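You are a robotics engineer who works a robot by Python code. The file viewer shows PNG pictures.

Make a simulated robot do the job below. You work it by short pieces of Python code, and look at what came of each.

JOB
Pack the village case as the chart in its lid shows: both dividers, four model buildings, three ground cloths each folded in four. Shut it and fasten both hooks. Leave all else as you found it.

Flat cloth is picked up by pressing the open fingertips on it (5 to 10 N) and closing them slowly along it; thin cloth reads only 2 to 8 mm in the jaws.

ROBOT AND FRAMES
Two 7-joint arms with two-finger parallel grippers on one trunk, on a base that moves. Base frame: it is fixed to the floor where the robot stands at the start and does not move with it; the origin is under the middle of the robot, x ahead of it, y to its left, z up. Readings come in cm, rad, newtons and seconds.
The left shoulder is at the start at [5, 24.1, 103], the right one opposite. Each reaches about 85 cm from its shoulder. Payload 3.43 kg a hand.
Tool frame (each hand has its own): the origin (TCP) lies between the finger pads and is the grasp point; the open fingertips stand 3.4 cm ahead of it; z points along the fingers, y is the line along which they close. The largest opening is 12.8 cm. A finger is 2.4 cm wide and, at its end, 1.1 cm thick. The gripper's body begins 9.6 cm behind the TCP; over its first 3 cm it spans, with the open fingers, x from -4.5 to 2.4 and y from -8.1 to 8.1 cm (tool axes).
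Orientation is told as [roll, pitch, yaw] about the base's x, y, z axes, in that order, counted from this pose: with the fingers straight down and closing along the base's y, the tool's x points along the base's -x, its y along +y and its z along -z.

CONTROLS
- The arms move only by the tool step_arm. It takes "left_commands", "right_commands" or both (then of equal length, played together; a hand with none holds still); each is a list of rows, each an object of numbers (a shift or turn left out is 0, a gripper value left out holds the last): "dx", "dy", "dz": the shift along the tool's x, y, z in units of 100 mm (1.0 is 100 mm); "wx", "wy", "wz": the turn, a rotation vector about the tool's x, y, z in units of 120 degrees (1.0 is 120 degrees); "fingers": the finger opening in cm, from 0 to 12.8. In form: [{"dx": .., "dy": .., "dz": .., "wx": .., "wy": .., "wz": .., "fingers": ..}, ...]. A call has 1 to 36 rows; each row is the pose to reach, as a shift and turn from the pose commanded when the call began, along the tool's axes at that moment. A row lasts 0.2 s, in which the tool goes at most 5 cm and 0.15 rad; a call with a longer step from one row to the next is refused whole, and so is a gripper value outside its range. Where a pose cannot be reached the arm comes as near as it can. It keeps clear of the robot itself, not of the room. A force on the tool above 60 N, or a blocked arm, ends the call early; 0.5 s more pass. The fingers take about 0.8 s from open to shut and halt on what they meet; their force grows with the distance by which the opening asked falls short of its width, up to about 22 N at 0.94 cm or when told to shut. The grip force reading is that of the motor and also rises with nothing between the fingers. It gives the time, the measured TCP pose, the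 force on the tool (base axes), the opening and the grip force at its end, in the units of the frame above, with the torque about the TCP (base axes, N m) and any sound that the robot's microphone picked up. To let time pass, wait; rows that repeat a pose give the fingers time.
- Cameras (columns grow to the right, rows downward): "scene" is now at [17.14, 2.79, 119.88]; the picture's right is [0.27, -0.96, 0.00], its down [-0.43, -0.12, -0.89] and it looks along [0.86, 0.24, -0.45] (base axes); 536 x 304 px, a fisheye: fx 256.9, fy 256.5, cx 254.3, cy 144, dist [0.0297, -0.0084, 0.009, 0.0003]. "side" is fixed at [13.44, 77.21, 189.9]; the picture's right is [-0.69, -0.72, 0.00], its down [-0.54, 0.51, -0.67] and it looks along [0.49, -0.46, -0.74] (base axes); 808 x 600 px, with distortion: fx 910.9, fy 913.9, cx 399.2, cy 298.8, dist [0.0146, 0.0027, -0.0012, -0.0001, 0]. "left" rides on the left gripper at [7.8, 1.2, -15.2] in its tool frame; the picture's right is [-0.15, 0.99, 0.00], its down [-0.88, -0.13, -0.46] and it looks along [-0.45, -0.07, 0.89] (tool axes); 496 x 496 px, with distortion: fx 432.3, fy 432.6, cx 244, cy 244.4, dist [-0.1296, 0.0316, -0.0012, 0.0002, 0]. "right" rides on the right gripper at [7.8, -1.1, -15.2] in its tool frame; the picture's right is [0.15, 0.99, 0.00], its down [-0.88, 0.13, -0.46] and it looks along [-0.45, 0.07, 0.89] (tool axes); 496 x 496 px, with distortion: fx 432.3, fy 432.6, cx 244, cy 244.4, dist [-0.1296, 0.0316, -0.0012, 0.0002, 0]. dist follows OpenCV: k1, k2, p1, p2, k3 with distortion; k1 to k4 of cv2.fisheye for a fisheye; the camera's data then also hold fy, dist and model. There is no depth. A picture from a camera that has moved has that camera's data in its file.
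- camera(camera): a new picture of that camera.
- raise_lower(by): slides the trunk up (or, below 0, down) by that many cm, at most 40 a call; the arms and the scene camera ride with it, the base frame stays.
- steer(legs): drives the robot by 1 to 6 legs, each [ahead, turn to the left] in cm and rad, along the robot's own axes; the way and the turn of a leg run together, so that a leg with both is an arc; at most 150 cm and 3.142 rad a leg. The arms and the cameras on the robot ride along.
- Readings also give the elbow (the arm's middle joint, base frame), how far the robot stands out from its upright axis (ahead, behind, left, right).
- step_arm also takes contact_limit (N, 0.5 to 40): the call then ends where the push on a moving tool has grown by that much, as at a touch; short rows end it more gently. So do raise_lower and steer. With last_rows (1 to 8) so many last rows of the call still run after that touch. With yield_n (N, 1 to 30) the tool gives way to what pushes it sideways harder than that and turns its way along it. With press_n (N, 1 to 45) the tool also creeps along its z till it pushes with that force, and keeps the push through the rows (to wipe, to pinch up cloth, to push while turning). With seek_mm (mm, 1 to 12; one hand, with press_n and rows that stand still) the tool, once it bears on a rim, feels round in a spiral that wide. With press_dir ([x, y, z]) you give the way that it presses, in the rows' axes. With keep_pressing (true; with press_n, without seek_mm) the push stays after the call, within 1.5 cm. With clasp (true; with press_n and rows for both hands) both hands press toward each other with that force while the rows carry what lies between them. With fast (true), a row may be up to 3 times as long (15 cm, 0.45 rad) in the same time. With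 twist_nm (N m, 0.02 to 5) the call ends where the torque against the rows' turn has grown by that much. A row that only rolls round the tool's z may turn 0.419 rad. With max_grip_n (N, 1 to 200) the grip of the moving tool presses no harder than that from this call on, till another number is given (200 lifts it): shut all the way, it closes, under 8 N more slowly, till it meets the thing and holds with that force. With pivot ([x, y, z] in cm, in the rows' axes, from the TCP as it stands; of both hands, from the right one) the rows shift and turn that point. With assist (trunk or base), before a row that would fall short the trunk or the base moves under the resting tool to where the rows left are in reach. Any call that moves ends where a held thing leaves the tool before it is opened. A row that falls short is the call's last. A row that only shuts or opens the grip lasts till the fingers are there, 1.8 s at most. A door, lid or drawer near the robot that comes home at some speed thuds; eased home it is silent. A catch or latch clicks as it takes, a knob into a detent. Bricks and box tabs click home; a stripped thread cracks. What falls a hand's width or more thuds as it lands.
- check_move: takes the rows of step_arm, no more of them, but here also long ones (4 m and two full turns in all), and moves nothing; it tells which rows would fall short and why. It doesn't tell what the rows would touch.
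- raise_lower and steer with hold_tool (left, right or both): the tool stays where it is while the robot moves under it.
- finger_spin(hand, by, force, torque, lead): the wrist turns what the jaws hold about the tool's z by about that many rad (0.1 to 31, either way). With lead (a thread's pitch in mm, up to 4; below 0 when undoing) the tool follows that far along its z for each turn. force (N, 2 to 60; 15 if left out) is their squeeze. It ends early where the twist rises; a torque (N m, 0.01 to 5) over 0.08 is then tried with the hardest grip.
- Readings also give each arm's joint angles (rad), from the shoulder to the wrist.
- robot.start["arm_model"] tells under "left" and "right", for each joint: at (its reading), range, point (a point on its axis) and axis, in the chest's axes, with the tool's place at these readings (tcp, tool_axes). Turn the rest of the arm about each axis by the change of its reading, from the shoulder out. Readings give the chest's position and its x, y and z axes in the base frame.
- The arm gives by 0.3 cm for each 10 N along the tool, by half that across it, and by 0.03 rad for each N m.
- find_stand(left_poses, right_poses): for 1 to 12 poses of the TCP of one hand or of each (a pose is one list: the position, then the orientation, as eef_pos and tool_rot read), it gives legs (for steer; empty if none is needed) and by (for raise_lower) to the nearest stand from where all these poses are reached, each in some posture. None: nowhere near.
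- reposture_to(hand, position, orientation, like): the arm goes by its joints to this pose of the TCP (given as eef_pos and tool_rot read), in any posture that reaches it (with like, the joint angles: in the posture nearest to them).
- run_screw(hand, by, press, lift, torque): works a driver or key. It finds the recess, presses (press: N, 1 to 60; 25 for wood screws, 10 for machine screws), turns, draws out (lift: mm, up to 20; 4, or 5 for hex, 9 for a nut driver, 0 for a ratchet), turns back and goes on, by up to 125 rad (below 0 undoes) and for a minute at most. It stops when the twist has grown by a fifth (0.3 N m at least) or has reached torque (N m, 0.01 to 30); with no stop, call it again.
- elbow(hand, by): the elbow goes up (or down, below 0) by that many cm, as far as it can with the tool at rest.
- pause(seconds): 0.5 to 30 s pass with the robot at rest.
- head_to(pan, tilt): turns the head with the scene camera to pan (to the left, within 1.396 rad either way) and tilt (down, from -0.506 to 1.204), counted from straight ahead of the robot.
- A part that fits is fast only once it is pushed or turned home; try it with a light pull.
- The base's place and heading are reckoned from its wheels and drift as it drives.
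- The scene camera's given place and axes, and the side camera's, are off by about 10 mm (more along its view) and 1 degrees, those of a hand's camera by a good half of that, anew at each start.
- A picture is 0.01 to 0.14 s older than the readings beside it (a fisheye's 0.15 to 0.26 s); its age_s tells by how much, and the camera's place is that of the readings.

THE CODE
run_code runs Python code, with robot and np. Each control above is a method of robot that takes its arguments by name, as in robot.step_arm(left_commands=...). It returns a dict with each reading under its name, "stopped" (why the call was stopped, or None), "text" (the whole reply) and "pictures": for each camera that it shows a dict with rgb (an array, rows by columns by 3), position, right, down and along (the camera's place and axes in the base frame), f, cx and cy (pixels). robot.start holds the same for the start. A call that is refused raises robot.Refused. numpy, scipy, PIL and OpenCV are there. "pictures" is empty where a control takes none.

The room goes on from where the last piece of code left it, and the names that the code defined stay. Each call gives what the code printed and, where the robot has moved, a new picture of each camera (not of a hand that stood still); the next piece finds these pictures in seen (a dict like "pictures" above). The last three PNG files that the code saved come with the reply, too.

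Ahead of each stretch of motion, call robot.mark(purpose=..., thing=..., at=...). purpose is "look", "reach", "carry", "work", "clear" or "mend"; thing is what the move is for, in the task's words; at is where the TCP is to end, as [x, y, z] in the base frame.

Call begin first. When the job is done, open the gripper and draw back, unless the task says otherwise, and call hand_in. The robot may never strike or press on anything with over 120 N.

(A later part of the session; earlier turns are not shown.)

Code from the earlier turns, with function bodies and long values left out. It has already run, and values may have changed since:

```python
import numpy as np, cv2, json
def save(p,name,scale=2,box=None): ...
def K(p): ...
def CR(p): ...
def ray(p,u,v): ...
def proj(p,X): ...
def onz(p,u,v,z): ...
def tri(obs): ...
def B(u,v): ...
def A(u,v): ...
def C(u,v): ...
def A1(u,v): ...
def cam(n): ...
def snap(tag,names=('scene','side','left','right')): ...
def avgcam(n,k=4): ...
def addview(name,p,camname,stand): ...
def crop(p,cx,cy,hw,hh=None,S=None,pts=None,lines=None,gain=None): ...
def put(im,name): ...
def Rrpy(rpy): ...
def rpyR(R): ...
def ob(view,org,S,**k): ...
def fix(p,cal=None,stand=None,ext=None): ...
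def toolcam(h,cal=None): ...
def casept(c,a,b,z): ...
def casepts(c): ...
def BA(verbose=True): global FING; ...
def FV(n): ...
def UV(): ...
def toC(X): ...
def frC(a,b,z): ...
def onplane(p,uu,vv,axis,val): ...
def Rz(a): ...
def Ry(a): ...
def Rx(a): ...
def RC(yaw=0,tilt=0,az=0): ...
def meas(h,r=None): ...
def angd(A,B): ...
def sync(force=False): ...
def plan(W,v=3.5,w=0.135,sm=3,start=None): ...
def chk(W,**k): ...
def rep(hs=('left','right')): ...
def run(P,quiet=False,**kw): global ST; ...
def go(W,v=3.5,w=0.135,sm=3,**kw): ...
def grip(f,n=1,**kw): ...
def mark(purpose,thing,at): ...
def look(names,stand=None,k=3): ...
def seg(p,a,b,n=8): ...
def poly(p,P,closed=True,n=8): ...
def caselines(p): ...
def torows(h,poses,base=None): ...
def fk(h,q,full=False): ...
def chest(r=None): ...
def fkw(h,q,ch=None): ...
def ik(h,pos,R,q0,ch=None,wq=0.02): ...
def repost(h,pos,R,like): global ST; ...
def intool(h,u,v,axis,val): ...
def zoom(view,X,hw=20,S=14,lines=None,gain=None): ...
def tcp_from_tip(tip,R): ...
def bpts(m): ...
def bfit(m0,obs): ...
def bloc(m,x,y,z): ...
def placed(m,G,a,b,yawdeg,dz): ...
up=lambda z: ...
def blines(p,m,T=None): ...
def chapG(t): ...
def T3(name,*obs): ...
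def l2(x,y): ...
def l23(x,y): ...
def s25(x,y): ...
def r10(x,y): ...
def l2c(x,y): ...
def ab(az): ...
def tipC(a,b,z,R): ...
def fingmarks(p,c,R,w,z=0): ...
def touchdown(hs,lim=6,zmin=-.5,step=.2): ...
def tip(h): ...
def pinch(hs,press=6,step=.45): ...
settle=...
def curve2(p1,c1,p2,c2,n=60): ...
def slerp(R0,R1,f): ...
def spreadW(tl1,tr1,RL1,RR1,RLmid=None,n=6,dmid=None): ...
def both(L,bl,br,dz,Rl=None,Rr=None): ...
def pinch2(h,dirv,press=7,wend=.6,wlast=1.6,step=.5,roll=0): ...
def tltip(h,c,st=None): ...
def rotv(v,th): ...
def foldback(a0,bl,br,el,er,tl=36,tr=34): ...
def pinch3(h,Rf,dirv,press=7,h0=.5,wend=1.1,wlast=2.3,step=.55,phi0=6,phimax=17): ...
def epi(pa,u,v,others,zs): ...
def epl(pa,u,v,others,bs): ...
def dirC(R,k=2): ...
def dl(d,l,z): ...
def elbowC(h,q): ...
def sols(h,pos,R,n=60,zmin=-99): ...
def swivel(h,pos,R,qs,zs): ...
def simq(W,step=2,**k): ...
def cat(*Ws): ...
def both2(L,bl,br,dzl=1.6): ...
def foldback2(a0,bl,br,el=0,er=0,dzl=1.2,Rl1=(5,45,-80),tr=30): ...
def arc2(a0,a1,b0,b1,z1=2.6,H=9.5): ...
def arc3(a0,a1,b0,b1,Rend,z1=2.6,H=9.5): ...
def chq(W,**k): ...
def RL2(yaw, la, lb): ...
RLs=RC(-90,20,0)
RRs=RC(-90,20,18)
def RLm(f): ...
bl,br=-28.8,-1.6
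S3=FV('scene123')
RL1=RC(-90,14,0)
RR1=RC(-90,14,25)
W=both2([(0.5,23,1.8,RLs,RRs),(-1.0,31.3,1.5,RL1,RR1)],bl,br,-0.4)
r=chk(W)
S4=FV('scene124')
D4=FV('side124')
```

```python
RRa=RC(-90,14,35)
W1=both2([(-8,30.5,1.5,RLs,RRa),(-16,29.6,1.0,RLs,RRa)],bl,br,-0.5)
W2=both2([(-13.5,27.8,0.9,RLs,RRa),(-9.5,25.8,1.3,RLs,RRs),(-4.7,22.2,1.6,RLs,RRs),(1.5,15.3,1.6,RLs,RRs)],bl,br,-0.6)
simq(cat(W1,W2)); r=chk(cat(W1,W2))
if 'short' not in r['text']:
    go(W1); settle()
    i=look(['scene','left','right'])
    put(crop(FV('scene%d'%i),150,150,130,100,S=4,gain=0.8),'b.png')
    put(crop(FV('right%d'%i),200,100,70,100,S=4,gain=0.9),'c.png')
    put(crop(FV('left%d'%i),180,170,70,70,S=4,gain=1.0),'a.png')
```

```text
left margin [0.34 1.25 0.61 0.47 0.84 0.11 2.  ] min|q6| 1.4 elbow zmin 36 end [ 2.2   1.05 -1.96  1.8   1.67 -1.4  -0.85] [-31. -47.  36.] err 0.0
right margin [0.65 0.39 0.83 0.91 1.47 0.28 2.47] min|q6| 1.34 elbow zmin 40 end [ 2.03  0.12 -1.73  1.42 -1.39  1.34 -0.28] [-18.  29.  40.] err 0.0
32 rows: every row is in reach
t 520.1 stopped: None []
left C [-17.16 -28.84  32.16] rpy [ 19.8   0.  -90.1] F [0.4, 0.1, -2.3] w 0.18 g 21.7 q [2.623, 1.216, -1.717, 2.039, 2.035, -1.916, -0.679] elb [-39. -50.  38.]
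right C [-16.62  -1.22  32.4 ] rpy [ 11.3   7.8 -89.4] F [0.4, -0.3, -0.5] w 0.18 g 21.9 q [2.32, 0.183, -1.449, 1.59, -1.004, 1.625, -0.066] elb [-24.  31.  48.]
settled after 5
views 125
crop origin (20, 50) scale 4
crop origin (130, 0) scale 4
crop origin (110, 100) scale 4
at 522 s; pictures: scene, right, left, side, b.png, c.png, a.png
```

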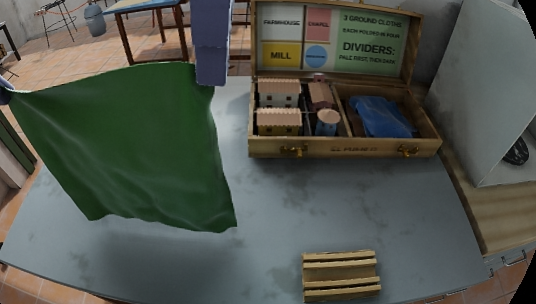

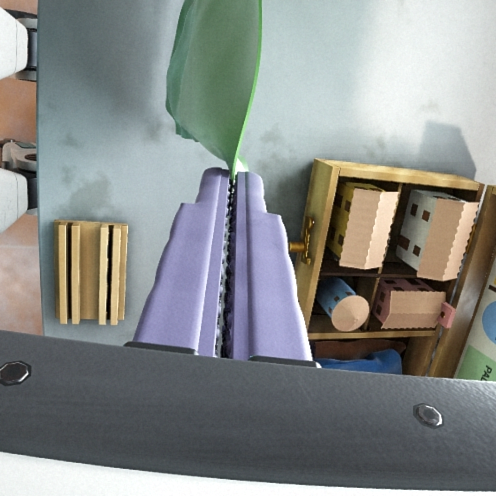

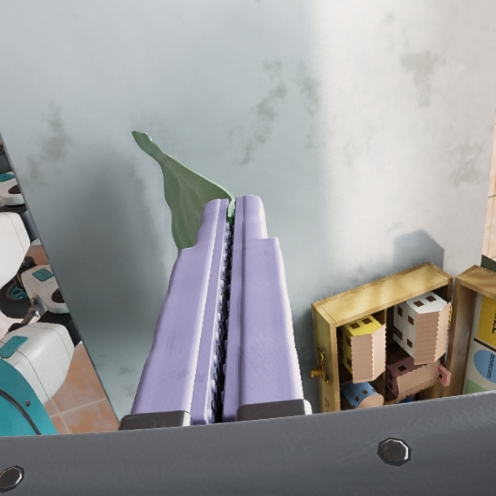

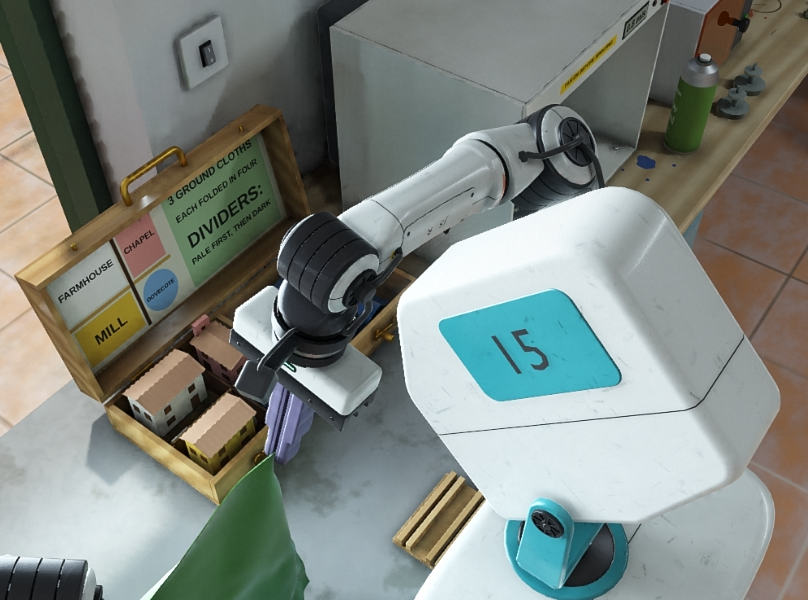

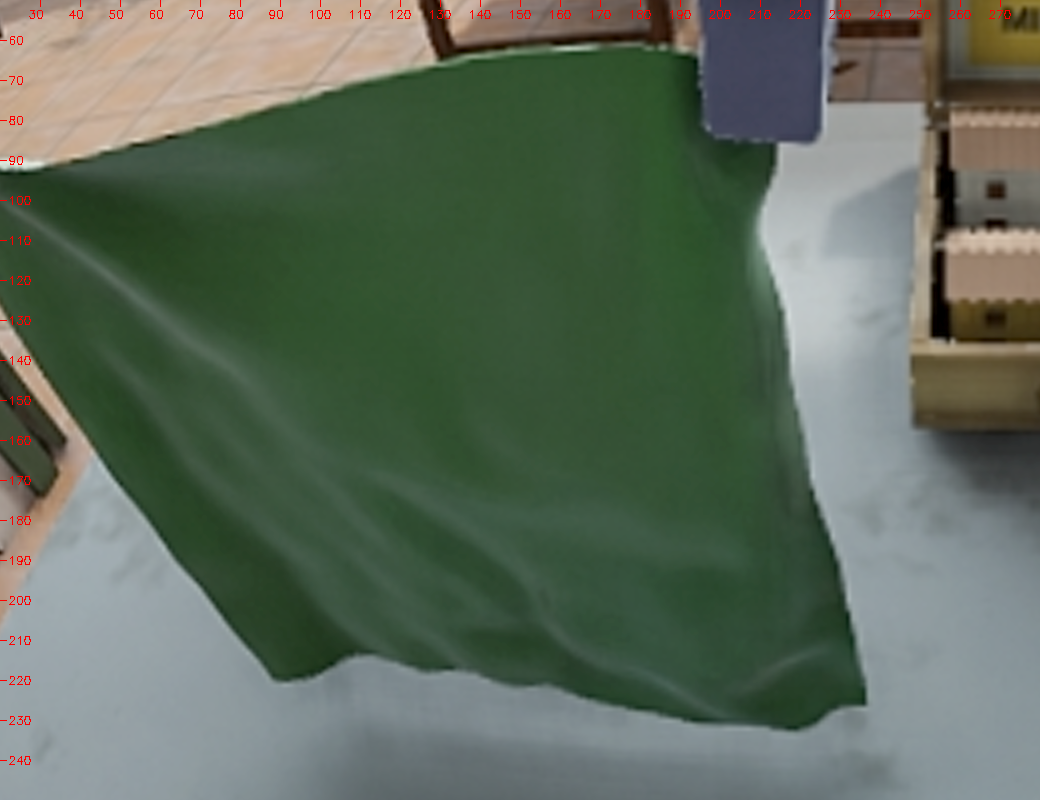

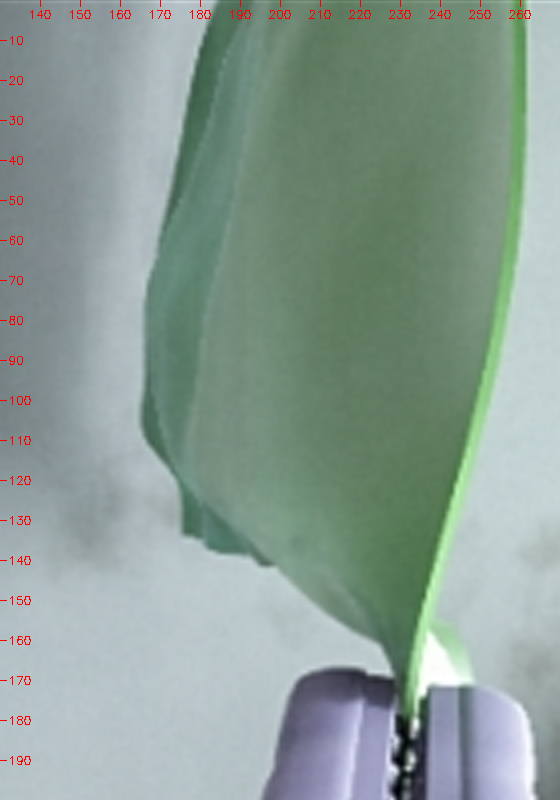

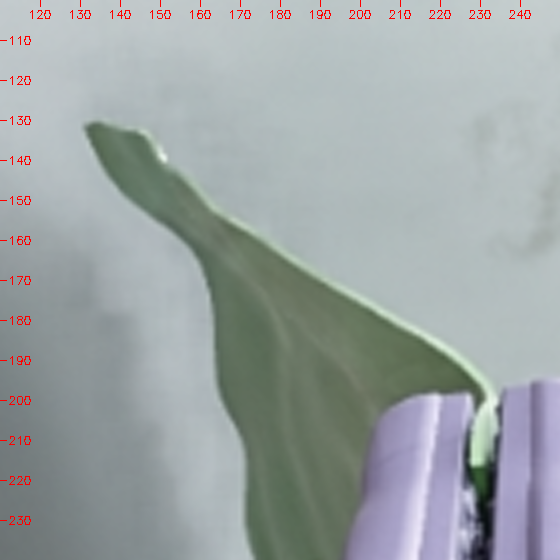

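```python
mark('work','green ground cloth',W2['right'][-1][0])
go(W2)
i=look(['scene','left','right','side'])
print(tip('left'),tip('right'))
put(crop(FV('scene%d'%i),160,170,130,90,S=5,gain=0.8),'a.png')
put(crop(FV('side%d'%i),200,520,110,80,S=5,gain=0.8),'b.png')
```

```text
t 526.2 stopped: None []
left C [  0.31 -28.82  17.72] rpy [ 20.1  -0.1 -90.3] F [0.8, -1.1, -1.7] w 0.18 g 22.1 q [2.204, 1.049, -1.957, 1.798, 1.677, -1.405, -0.853] elb [-31. -47.  36.]
right C [ 0.39 -1.23 17.97] rpy [ 19.1   5.8 -89. ] F [-0.8, 0.6, 0.6] w 0.18 g 21.6 q [2.028, 0.12, -1.733, 1.426, -1.396, 1.344, -0.283] elb [-18.  29.  40.]
views 126
[  1.48 -28.8   14.74] [ 1.49 -1.57 14.99]
crop origin (30, 80) scale 5
crop origin (90, 440) scale 5
at 527 s; pictures: scene, right, left, side, a.png, b.png
```

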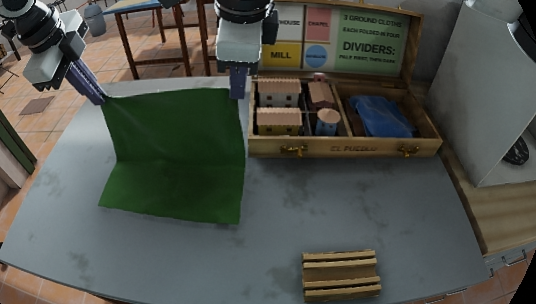

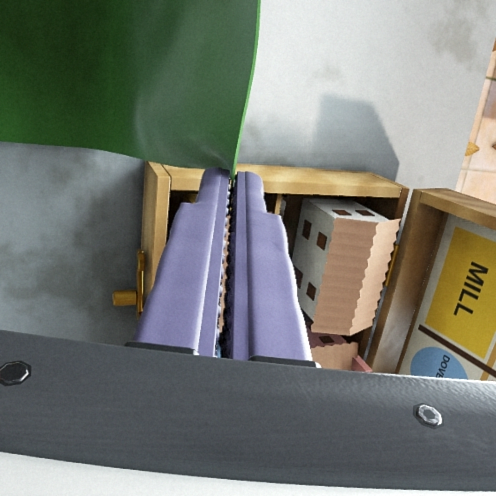

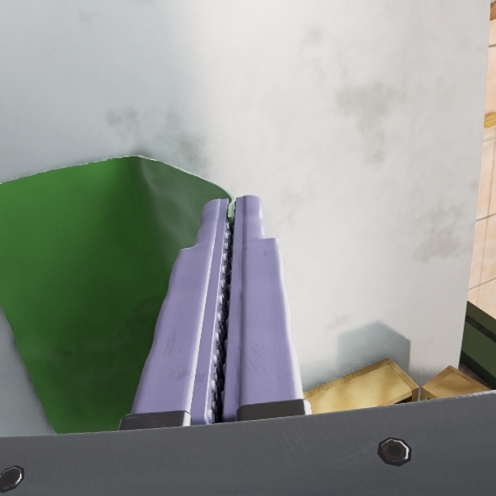

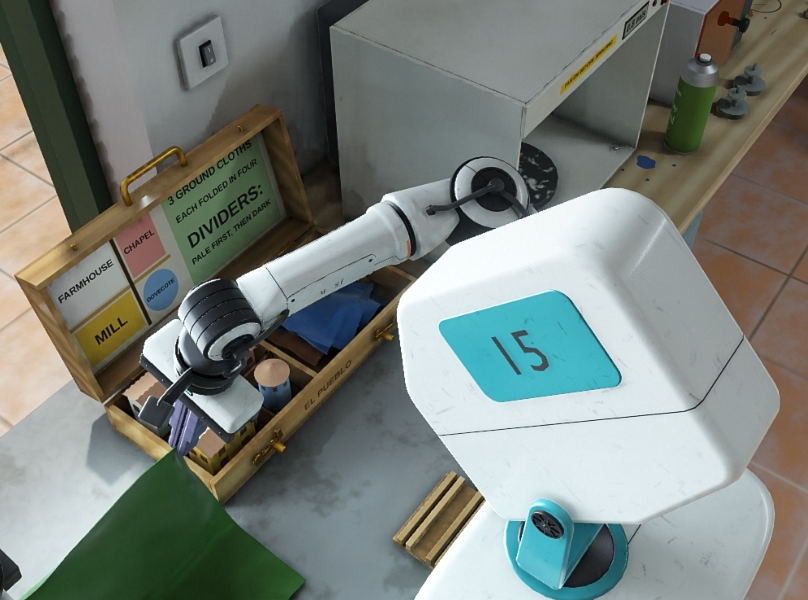

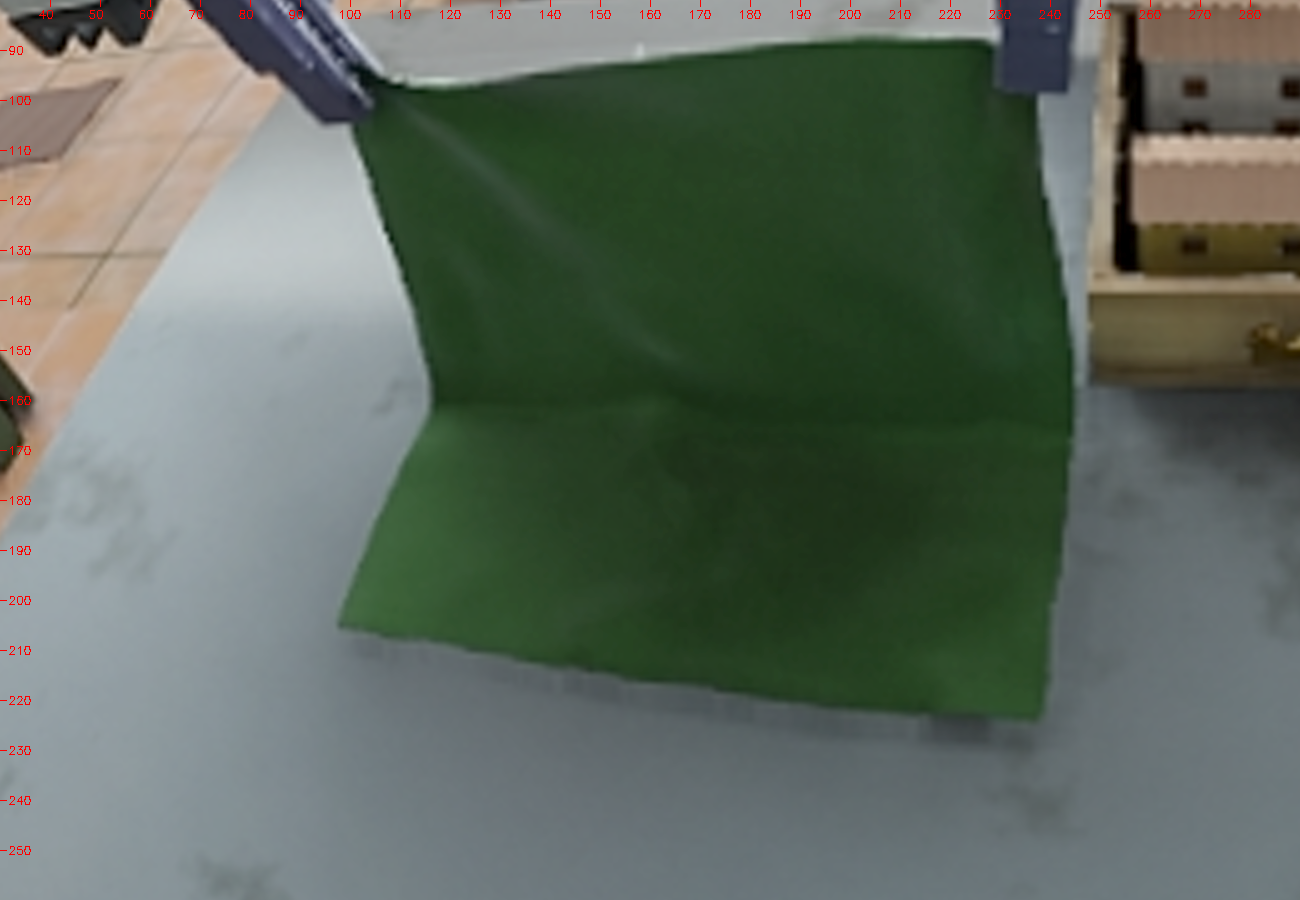

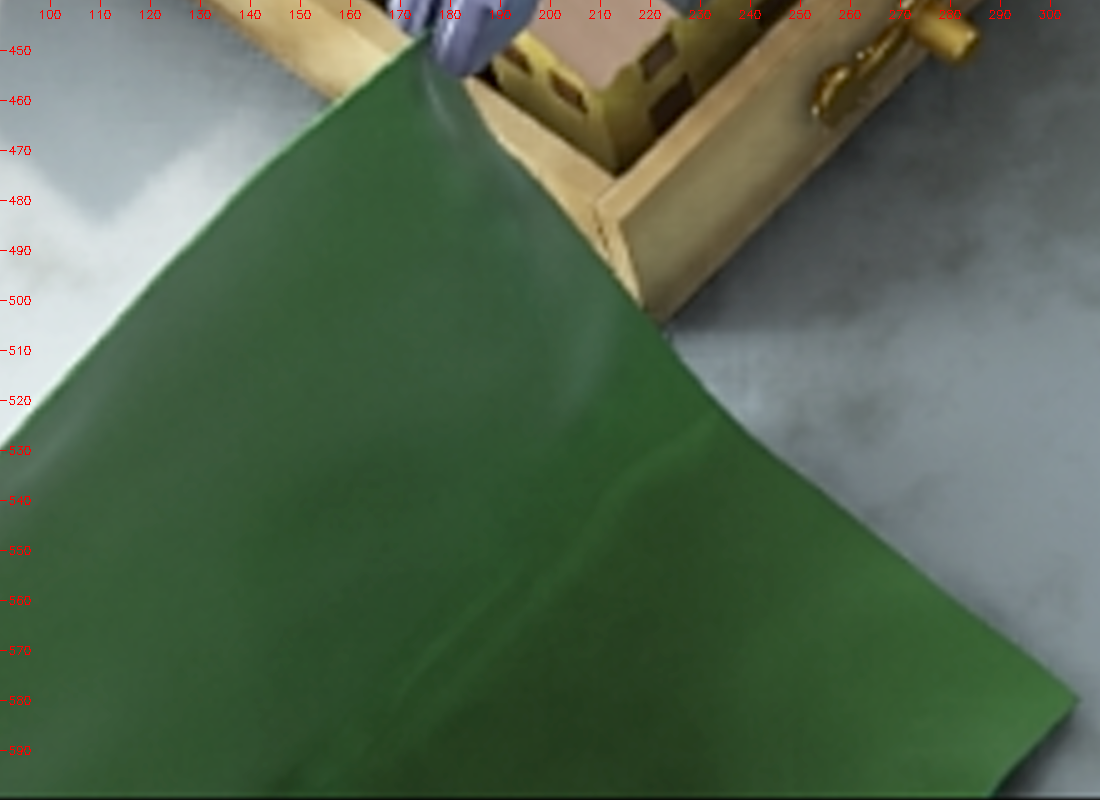

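```python
S6=FV('scene126')
NL=onplane(S6,98,205,2,0.0); NR=T3('NR',('scene126',238,224),('side126',306,580)); print(NL, onplane(S6,117,161,2,0.0), onplane(S6,244,166,2,0.0))
def foldback3(aL,aR,bL,bR,tl=30,tr=30):
    W={'left':[],'right':[]}; t0l,t0r=tip('left'),tip('right')
    for (fa,z,f) in [(0.33,12.6,.25),(0.66,8.9,.5),(0.9,5.2,.75),(1,2.3,1)]:
        R1=RC(-90,20+(tl-20)*f,0); R2=RC(-90,20+(tr-20)*f,18-8*f)
        W['left'].append((tipC(t0l[0]+(aL-t0l[0])*fa,bl+(bL-bl)*f,z,R1),R1,None)); W['right'].append((tipC(t0r[0]+(aR-t0r[0])*fa,br+(bR-br)*f,z,R2),R2,None))
    return W
Wfb=foldback3(NL[0]+2.4,NR[0]+2.0,-28.6,-1.45)
simq(Wfb); r=chk(Wfb)
if 'short' not in r['text']:
    mark('work','green ground cloth',Wfb['right'][-1][0])
    go(Wfb,v=1.8)
    i=look(['scene','left','right','side'])
    print(tip('left'),tip('right'))
    put(crop(FV('left%d'%i),240,200,200,180,S=2,gain=0.9),'a.png')
    put(crop(FV('right%d'%i),270,150,200,150,S=2,gain=0.9),'b.png')
```

```text
NR [-15.6  -1.2   0.3] [0.03 0.03]
[-13.67345041 -29.90270631   0.        ] [ -2.01062995 -29.76275157   0.        ] [-2.50374728 -0.81938825  0.        ]
left margin [0.74 1.01 0.43 0.02 1.2  0.61 2.17] min|q6| 1.24 elbow zmin 27 end [ 2.08  1.55 -2.14  2.49  1.11 -1.24 -0.55] [-43. -52.  27.] err 0.52
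right margin [0.91 0.43 0.67 0.37 0.98 0.67 2.38] min|q6| 1.25 elbow zmin 39 end [ 1.99  0.03 -1.89  2.15 -1.89  1.28  0.62] [-18.  26.  39.] err 0.0
8 rows: every row is in reach
t 529.9 stopped: None []
left C [-12.88 -28.61   5.06] rpy [ 29.7  -0.1 -90.1] F [1.3, -0.6, -2.7] w 0.18 g 22.0 q [2.028, 1.559, -2.086, 2.512, 1.086, -1.248, -0.529] elb [-43. -52.  27.]
right C [-15.24  -1.04   4.79] rpy [ 29.4   4.7 -88.5] F [0.9, -0.4, 1.8] w 0.18 g 22.0 q [2.033, 0.01, -1.93, 2.145, -1.869, 1.227, 0.632] elb [-18.  26.  40.]
views 127
[-11.2  -28.6    2.32] [-13.58  -1.33   2.05]
crop origin (40, 20) scale 2
crop origin (70, 0) scale 2
at 530 s; pictures: scene, right, left, side, a.png, b.png
```

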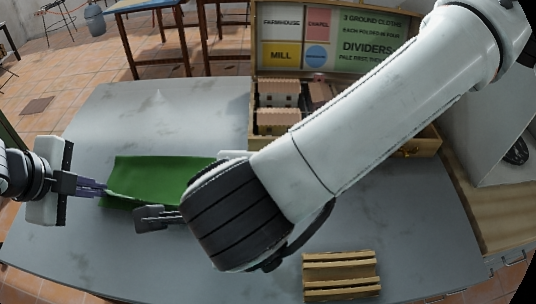

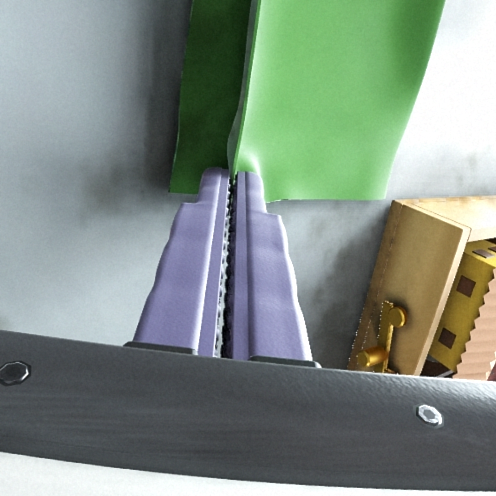

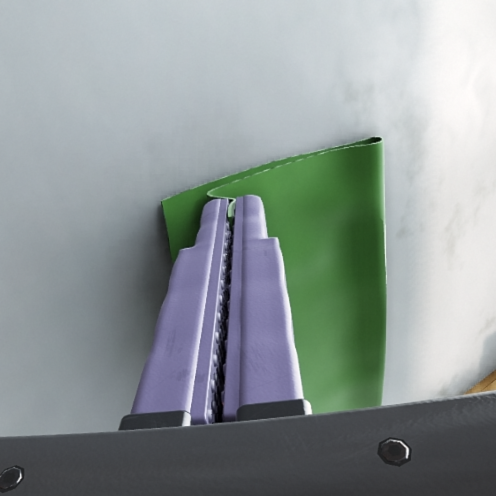

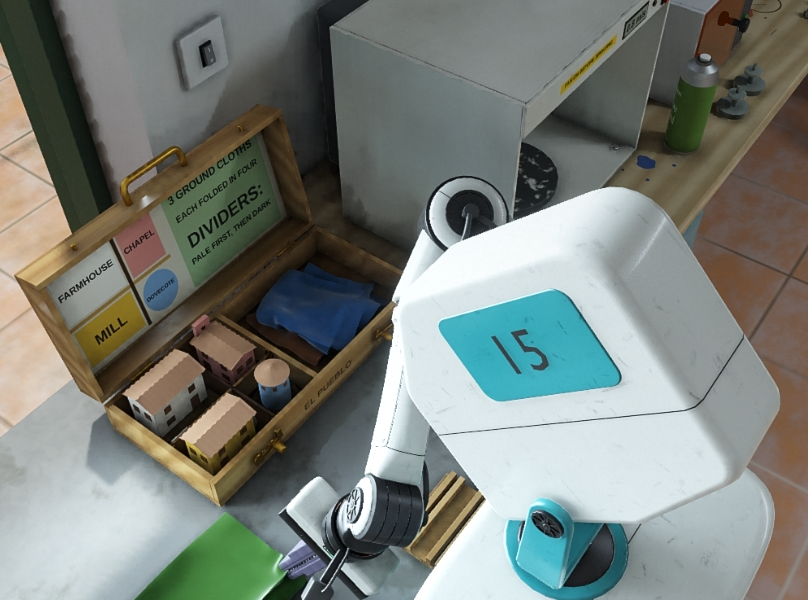

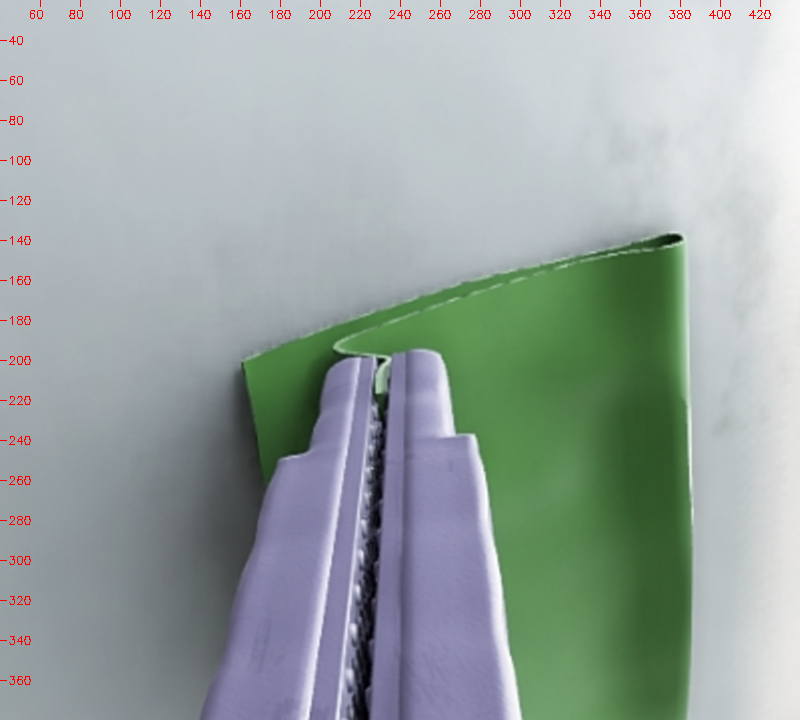

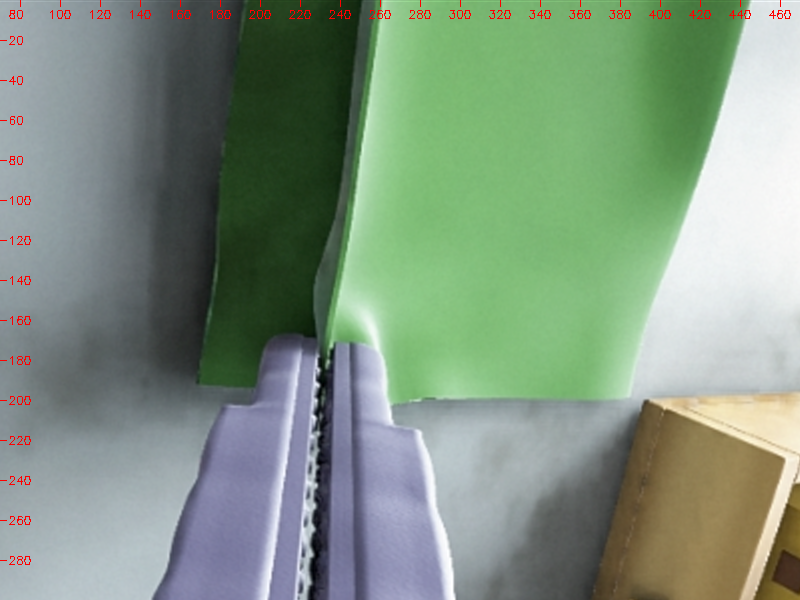

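```python
L7=FV('left127');R7=FV('right127');S7=FV('scene127')
T3('fold L',('left127',381,140),('scene127',116,157))
T3('fold R',('right127',386,198),('side127',226,514))
print(onplane(L7,162,201,2,0),onplane(R7,170,192,2,0.1))
print(onplane(L7,207,194,2,1.0),onplane(R7,229,140,2,1.2))
```

```text
fold L [ -1.4 -29.8   1.2] [0.3 0.3]
fold R [-1.7 -0.6  0.8] [0.06 0.06]
[-13.48845829 -29.81597721   0.        ] [-15.65779789  -1.12446115   0.1       ]
[-11.63383381 -29.81823464   1.        ] [-13.50367108  -3.77149111   1.2       ]
at 530 s; pictures: none, as the robot has not moved
```

```python
def pair(L):
    W={'left':[],'right':[]}
    for (al,zl,ar,zr,t,v) in L:
        R1=RC(-90,t,0);R2=RC(-90,t,12)
        W['left'].append((tipC(al,-28.6,zl,R1),R1,None,v)); W['right'].append((tipC(ar,-1.6,zr,R2),R2,None,v))
    return W
Wa=pair([(-8.5,7,-10.5,7.3,26,2),(-3,11,-5,11.8,22,2),(3.6,11.6,1.2,12.6,20,1.8),(4.2,10.6,1.4,12.0,20,1)])
simq(Wa); r=chk(Wa)
if 'short' not in r['text']:
    mark('mend','green ground cloth',Wa['left'][-1][0])
    go(Wa)
    i=look(['scene','left','right'])
    print(tip('left'),tip('right'))
    put(crop(FV('left%d'%i),200,200,200,180,S=2,gain=0.9),'a.png')
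    put(crop(FV('scene%d'%i),160,170,130,90,S=4,gain=0.8),'b.png')
```

```text
left margin [0.82 1.02 0.49 0.02 1.26 0.63 2.15] min|q6| 1.25 elbow zmin 27 end [ 2.06  1.01 -1.93  1.73  1.6  -1.32 -0.85] [-29. -46.  35.] err 0.28
right margin [0.9  0.42 0.65 0.38 1.01 0.69 2.39] min|q6| 1.22 elbow zmin 39 end [ 1.99  0.1  -1.77  1.45 -1.45  1.32 -0.23] [-18.  29.  39.] err 0.0
14 rows: every row is in reach
t 533.2 stopped: None []
left C [  3.03 -28.61  13.56] rpy [ 19.8  -0.3 -89.9] F [-0.1, -1.2, -2.5] w 0.18 g 21.7 q [2.115, 0.997, -2.004, 1.73, 1.637, -1.29, -0.859] elb [-30. -46.  36.]
right C [ 0.31 -1.31 14.73] rpy [ 19.8   3.9 -89.2] F [-0.7, -1.2, 0.0] w 0.18 g 21.6 q [1.997, 0.099, -1.78, 1.459, -1.45, 1.311, -0.234] elb [-18.  28.  39.]
views 128
[  4.19 -28.59  10.58] [ 1.46 -1.54 11.75]
crop origin (0, 20) scale 2
crop origin (30, 80) scale 4
at 534 s; pictures: scene, right, left, side, a.png, b.png
```

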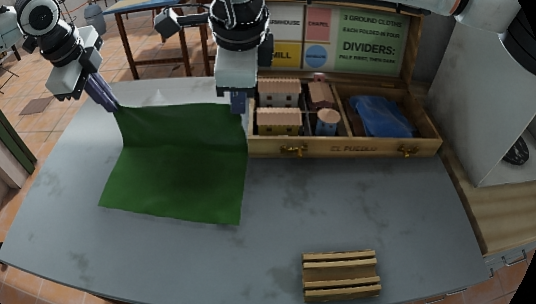

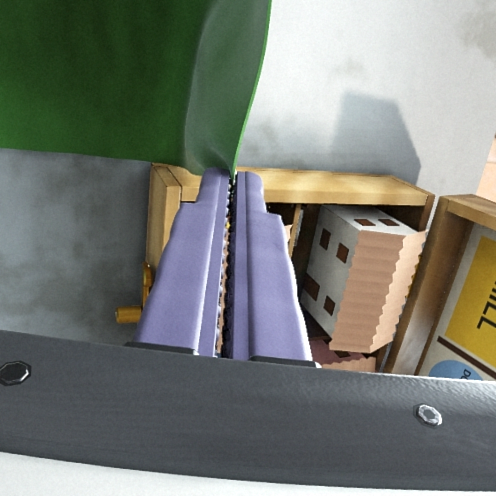

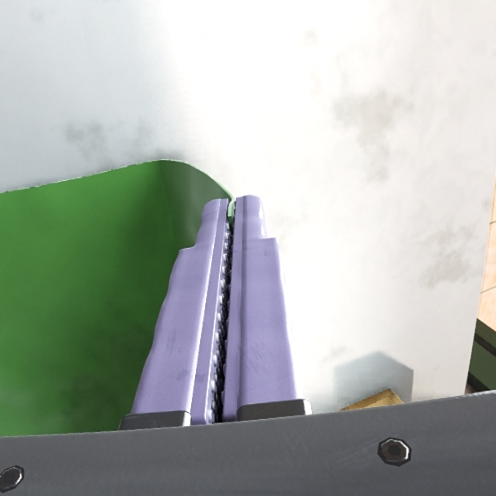

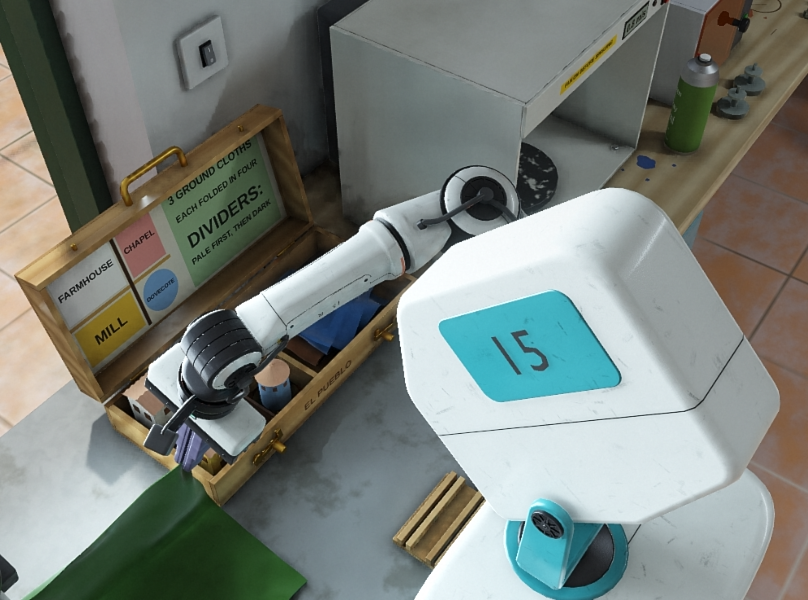

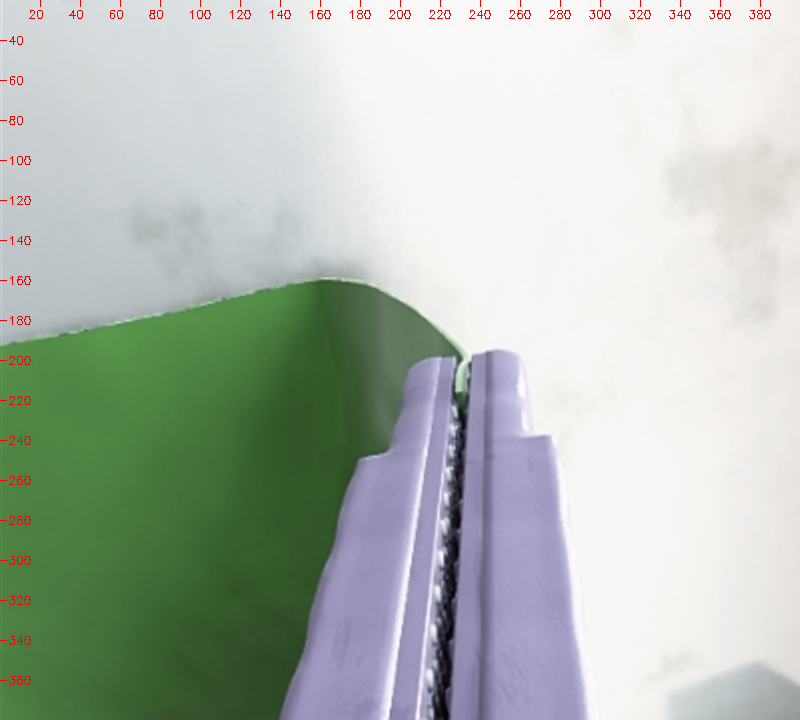

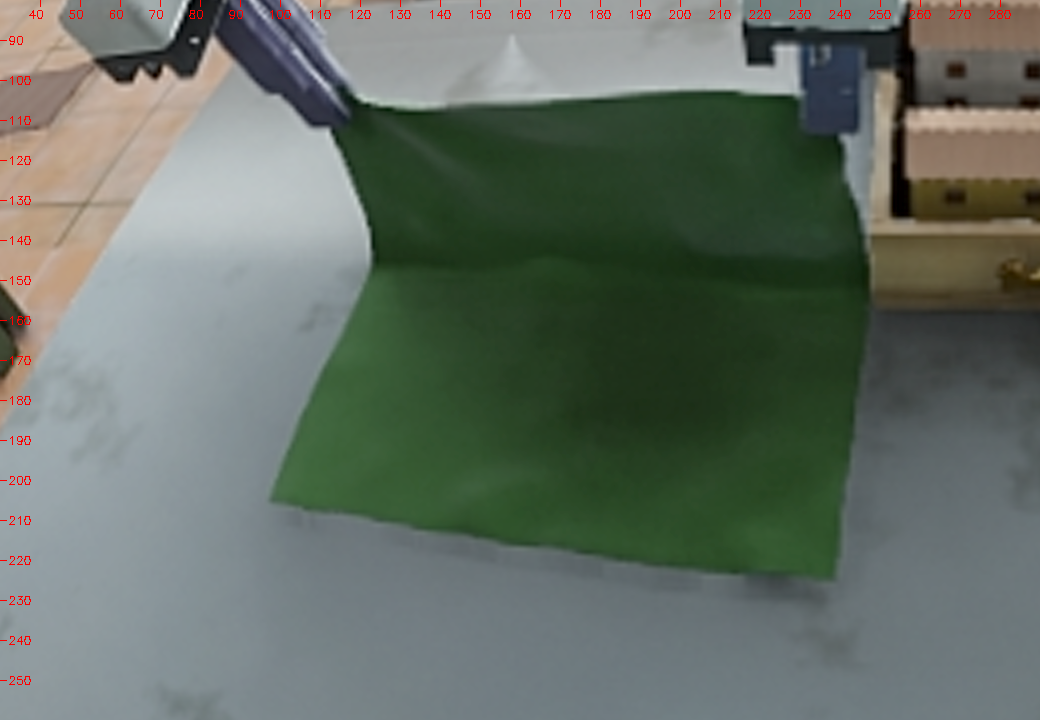

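```python
Wb=pair([(0,10.6,-2.5,11.6,20,1.8),(-5,8.3,-7.5,9.0,23,1.8),(-9,5.2,-11.6,5.4,26,1.6),(-11.2,2.4,-13.6,2.4,28,1.2)])
simq(Wb); r=chk(Wb)
if 'short' not in r['text']:
    mark('work','green ground cloth',Wb['left'][-1][0])
    go(Wb)
    i=look(['scene','left','right','side'])
    print(tip('left'),tip('right'))
    put(crop(FV('left%d'%i),270,200,200,180,S=2,gain=0.9),'a.png')
    put(crop(FV('right%d'%i),270,150,200,150,S=2,gain=0.9),'b.png')
```

```text
left margin [0.78 1.03 0.43 0.02 1.23 0.68 2.15] min|q6| 1.26 elbow zmin 27 end [ 2.1   1.53 -2.14  2.49  1.14 -1.26 -0.54] [-43. -52.  27.] err 0.0
right margin [0.92 0.45 0.67 0.38 1.02 0.69 2.42] min|q6| 1.23 elbow zmin 39 end [ 2.    0.05 -1.89  2.13 -1.84  1.24  0.58] [-18.  27.  39.] err 0.0
15 rows: every row is in reach
t 537.2 stopped: None []
left C [-12.78 -28.58   5.25] rpy [ 27.5  -0.3 -90.1] F [1.5, -0.7, -2.6] w 0.18 g 22.1 q [2.044, 1.532, -2.079, 2.484, 1.15, -1.264, -0.545] elb [-43. -52.  27.]
right C [-15.15  -1.15   4.89] rpy [ 27.3   5.3 -88.4] F [1.1, -0.9, 1.1] w 0.18 g 21.6 q [2.03, 0.031, -1.925, 2.129, -1.834, 1.197, 0.586] elb [-18.  26.  40.]
views 129
[-11.21 -28.56   2.45] [-13.6   -1.47   2.1 ]
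crop origin (70, 20) scale 2
crop origin (70, 0) scale 2
at 537 s; pictures: scene, right, left, side, a.png, b.png
```

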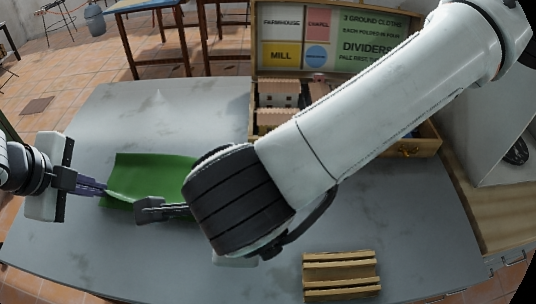

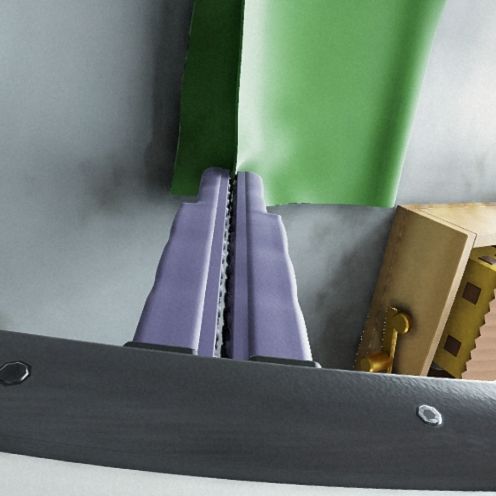

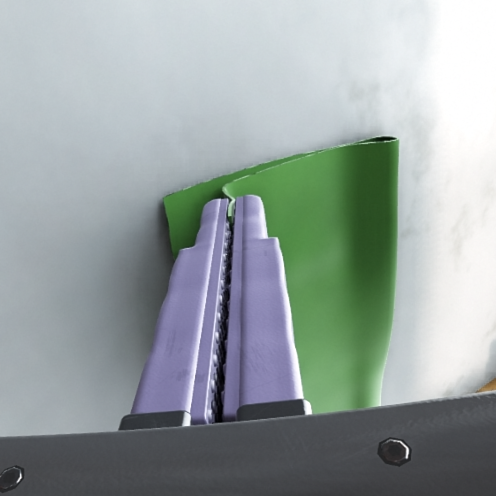

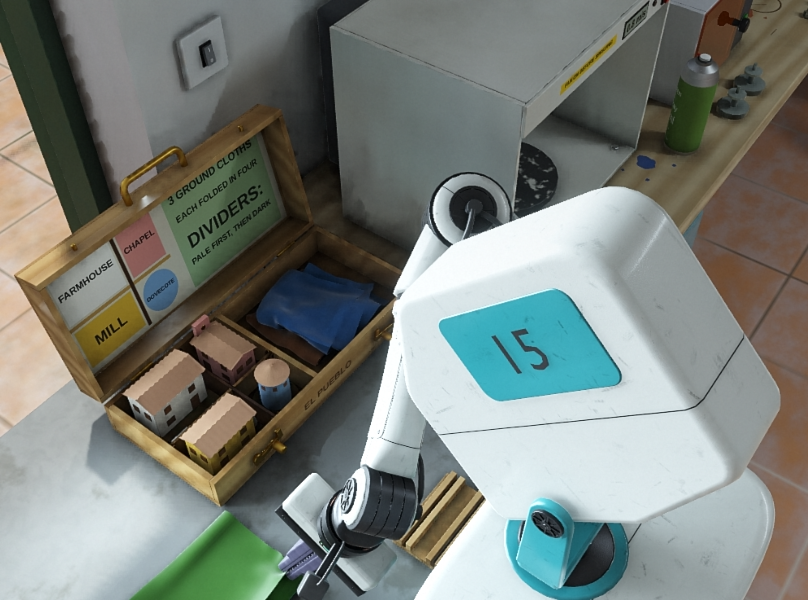

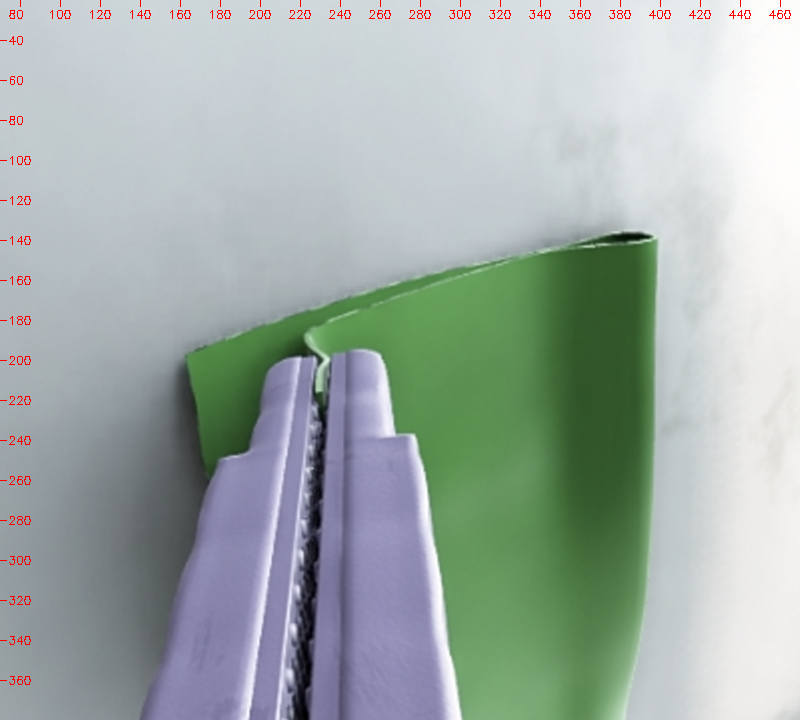

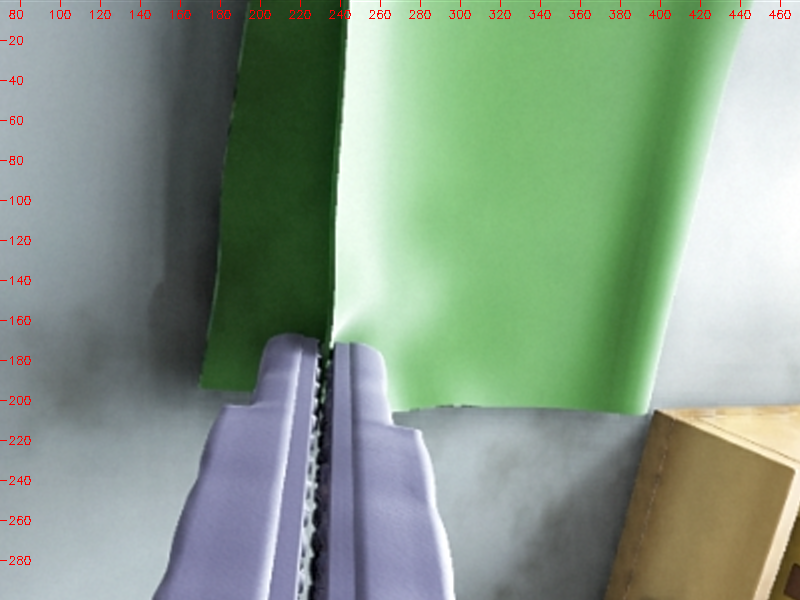

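```python
RP=RC(0,4,-90); RRw=RC(-20,10,0)
W={'left':[(tipC(-13.4,-28.8,3.2,RC(-90,20,0)),RC(-90,20,0),2.2,1.5),(tipC(-12.5,-29.2,8.5,RC(-75,12,-10)),RC(-75,12,-10),3.0),(tipC(-9,-28.5,9,RC(-30,6,-60)),RC(-30,6,-60),4.8),(tipC(-7,-27.8,6.5,RP),RP,4.8)],
   'right':[(tipC(-16.0,-1.4,3.0,RC(-90,21,12)),RC(-90,21,12),2.2,1.5),(tipC(-15,0.5,10,RC(-85,17,12)),RC(-85,17,12),2.2),(tipC(-12,14,17,RC(-55,13,5)),RC(-55,13,5),3.5),(tipC(-10,27,19,RRw),RRw,4.8)]}
simq(W); r=chk(W)
if 'short' not in r['text']:
    mark('clear','green ground cloth',W['left'][-1][0])
    grip({'left':2.2,'right':2.2})
    go(W)
    i=look(['scene','left','side'])
    print(tip('left'),tip('right'))
    put(crop(FV('scene%d'%i),160,180,100,60,S=7,gain=0.8),'a.png')
    put(crop(FV('left%d'%i),260,150,100,150,S=3),'b.png')
```

```text
left margin [0.79 1.04 0.49 0.03 1.   0.47 2.31] min|q6| 1.28 elbow zmin 27 end [ 2.09  1.08 -2.02  1.83  1.86 -1.48  0.7 ] [-31. -47.  34.] err 0.0
right margin [0.84 0.44 0.66 0.39 1.06 0.25 1.25] min|q6| 1.2 elbow zmin 37 end [ 2.1   0.96 -1.57  1.98 -1.26  1.75 -1.75] [-30.  51.  37.] err 0.0
17 rows: every row is in reach
t 537.9 stopped: None []
left C [-12.81 -28.58   5.23] rpy [ 28.   -0.3 -90.1] F [1.3, -0.6, -2.4] w 2.2 g 0.1 q [2.04, 1.539, -2.079, 2.491, 1.136, -1.26, -0.543] elb [-43. -52.  27.]
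right C [-15.15  -1.15   4.89] rpy [ 27.3   5.3 -88.4] F [1.1, -0.9, 1.1] w 2.2 g 0.1 q [2.03, 0.031, -1.925, 2.129, -1.834, 1.197, 0.586] elb [-18.  26.  40.]
t 541.9 stopped: None []
left C [ -7.03 -28.04   9.66] rpy [-4.3  0.1  0.1] F [-0.1, -0.6, 0.0] w 4.72 g 0.0 q [2.126, 1.073, -2.066, 1.827, 1.876, -1.463, 0.688] elb [-31. -47.  35.]
right C [-10.54  27.    22.05] rpy [  3.1  -9.2 -20.3] F [0.3, 1.3, 0.0] w 4.86 g 0.1 q [2.114, 0.955, -1.588, 1.979, -1.258, 1.747, -1.751] elb [-30.  51.  37.]
views 130
[ -7.03 -27.79   6.48] [-9.97 27.02 18.91]
crop origin (60, 120) scale 7
crop origin (160, 0) scale 3
at 542 s; pictures: scene, right, left, side, a.png, b.png
```

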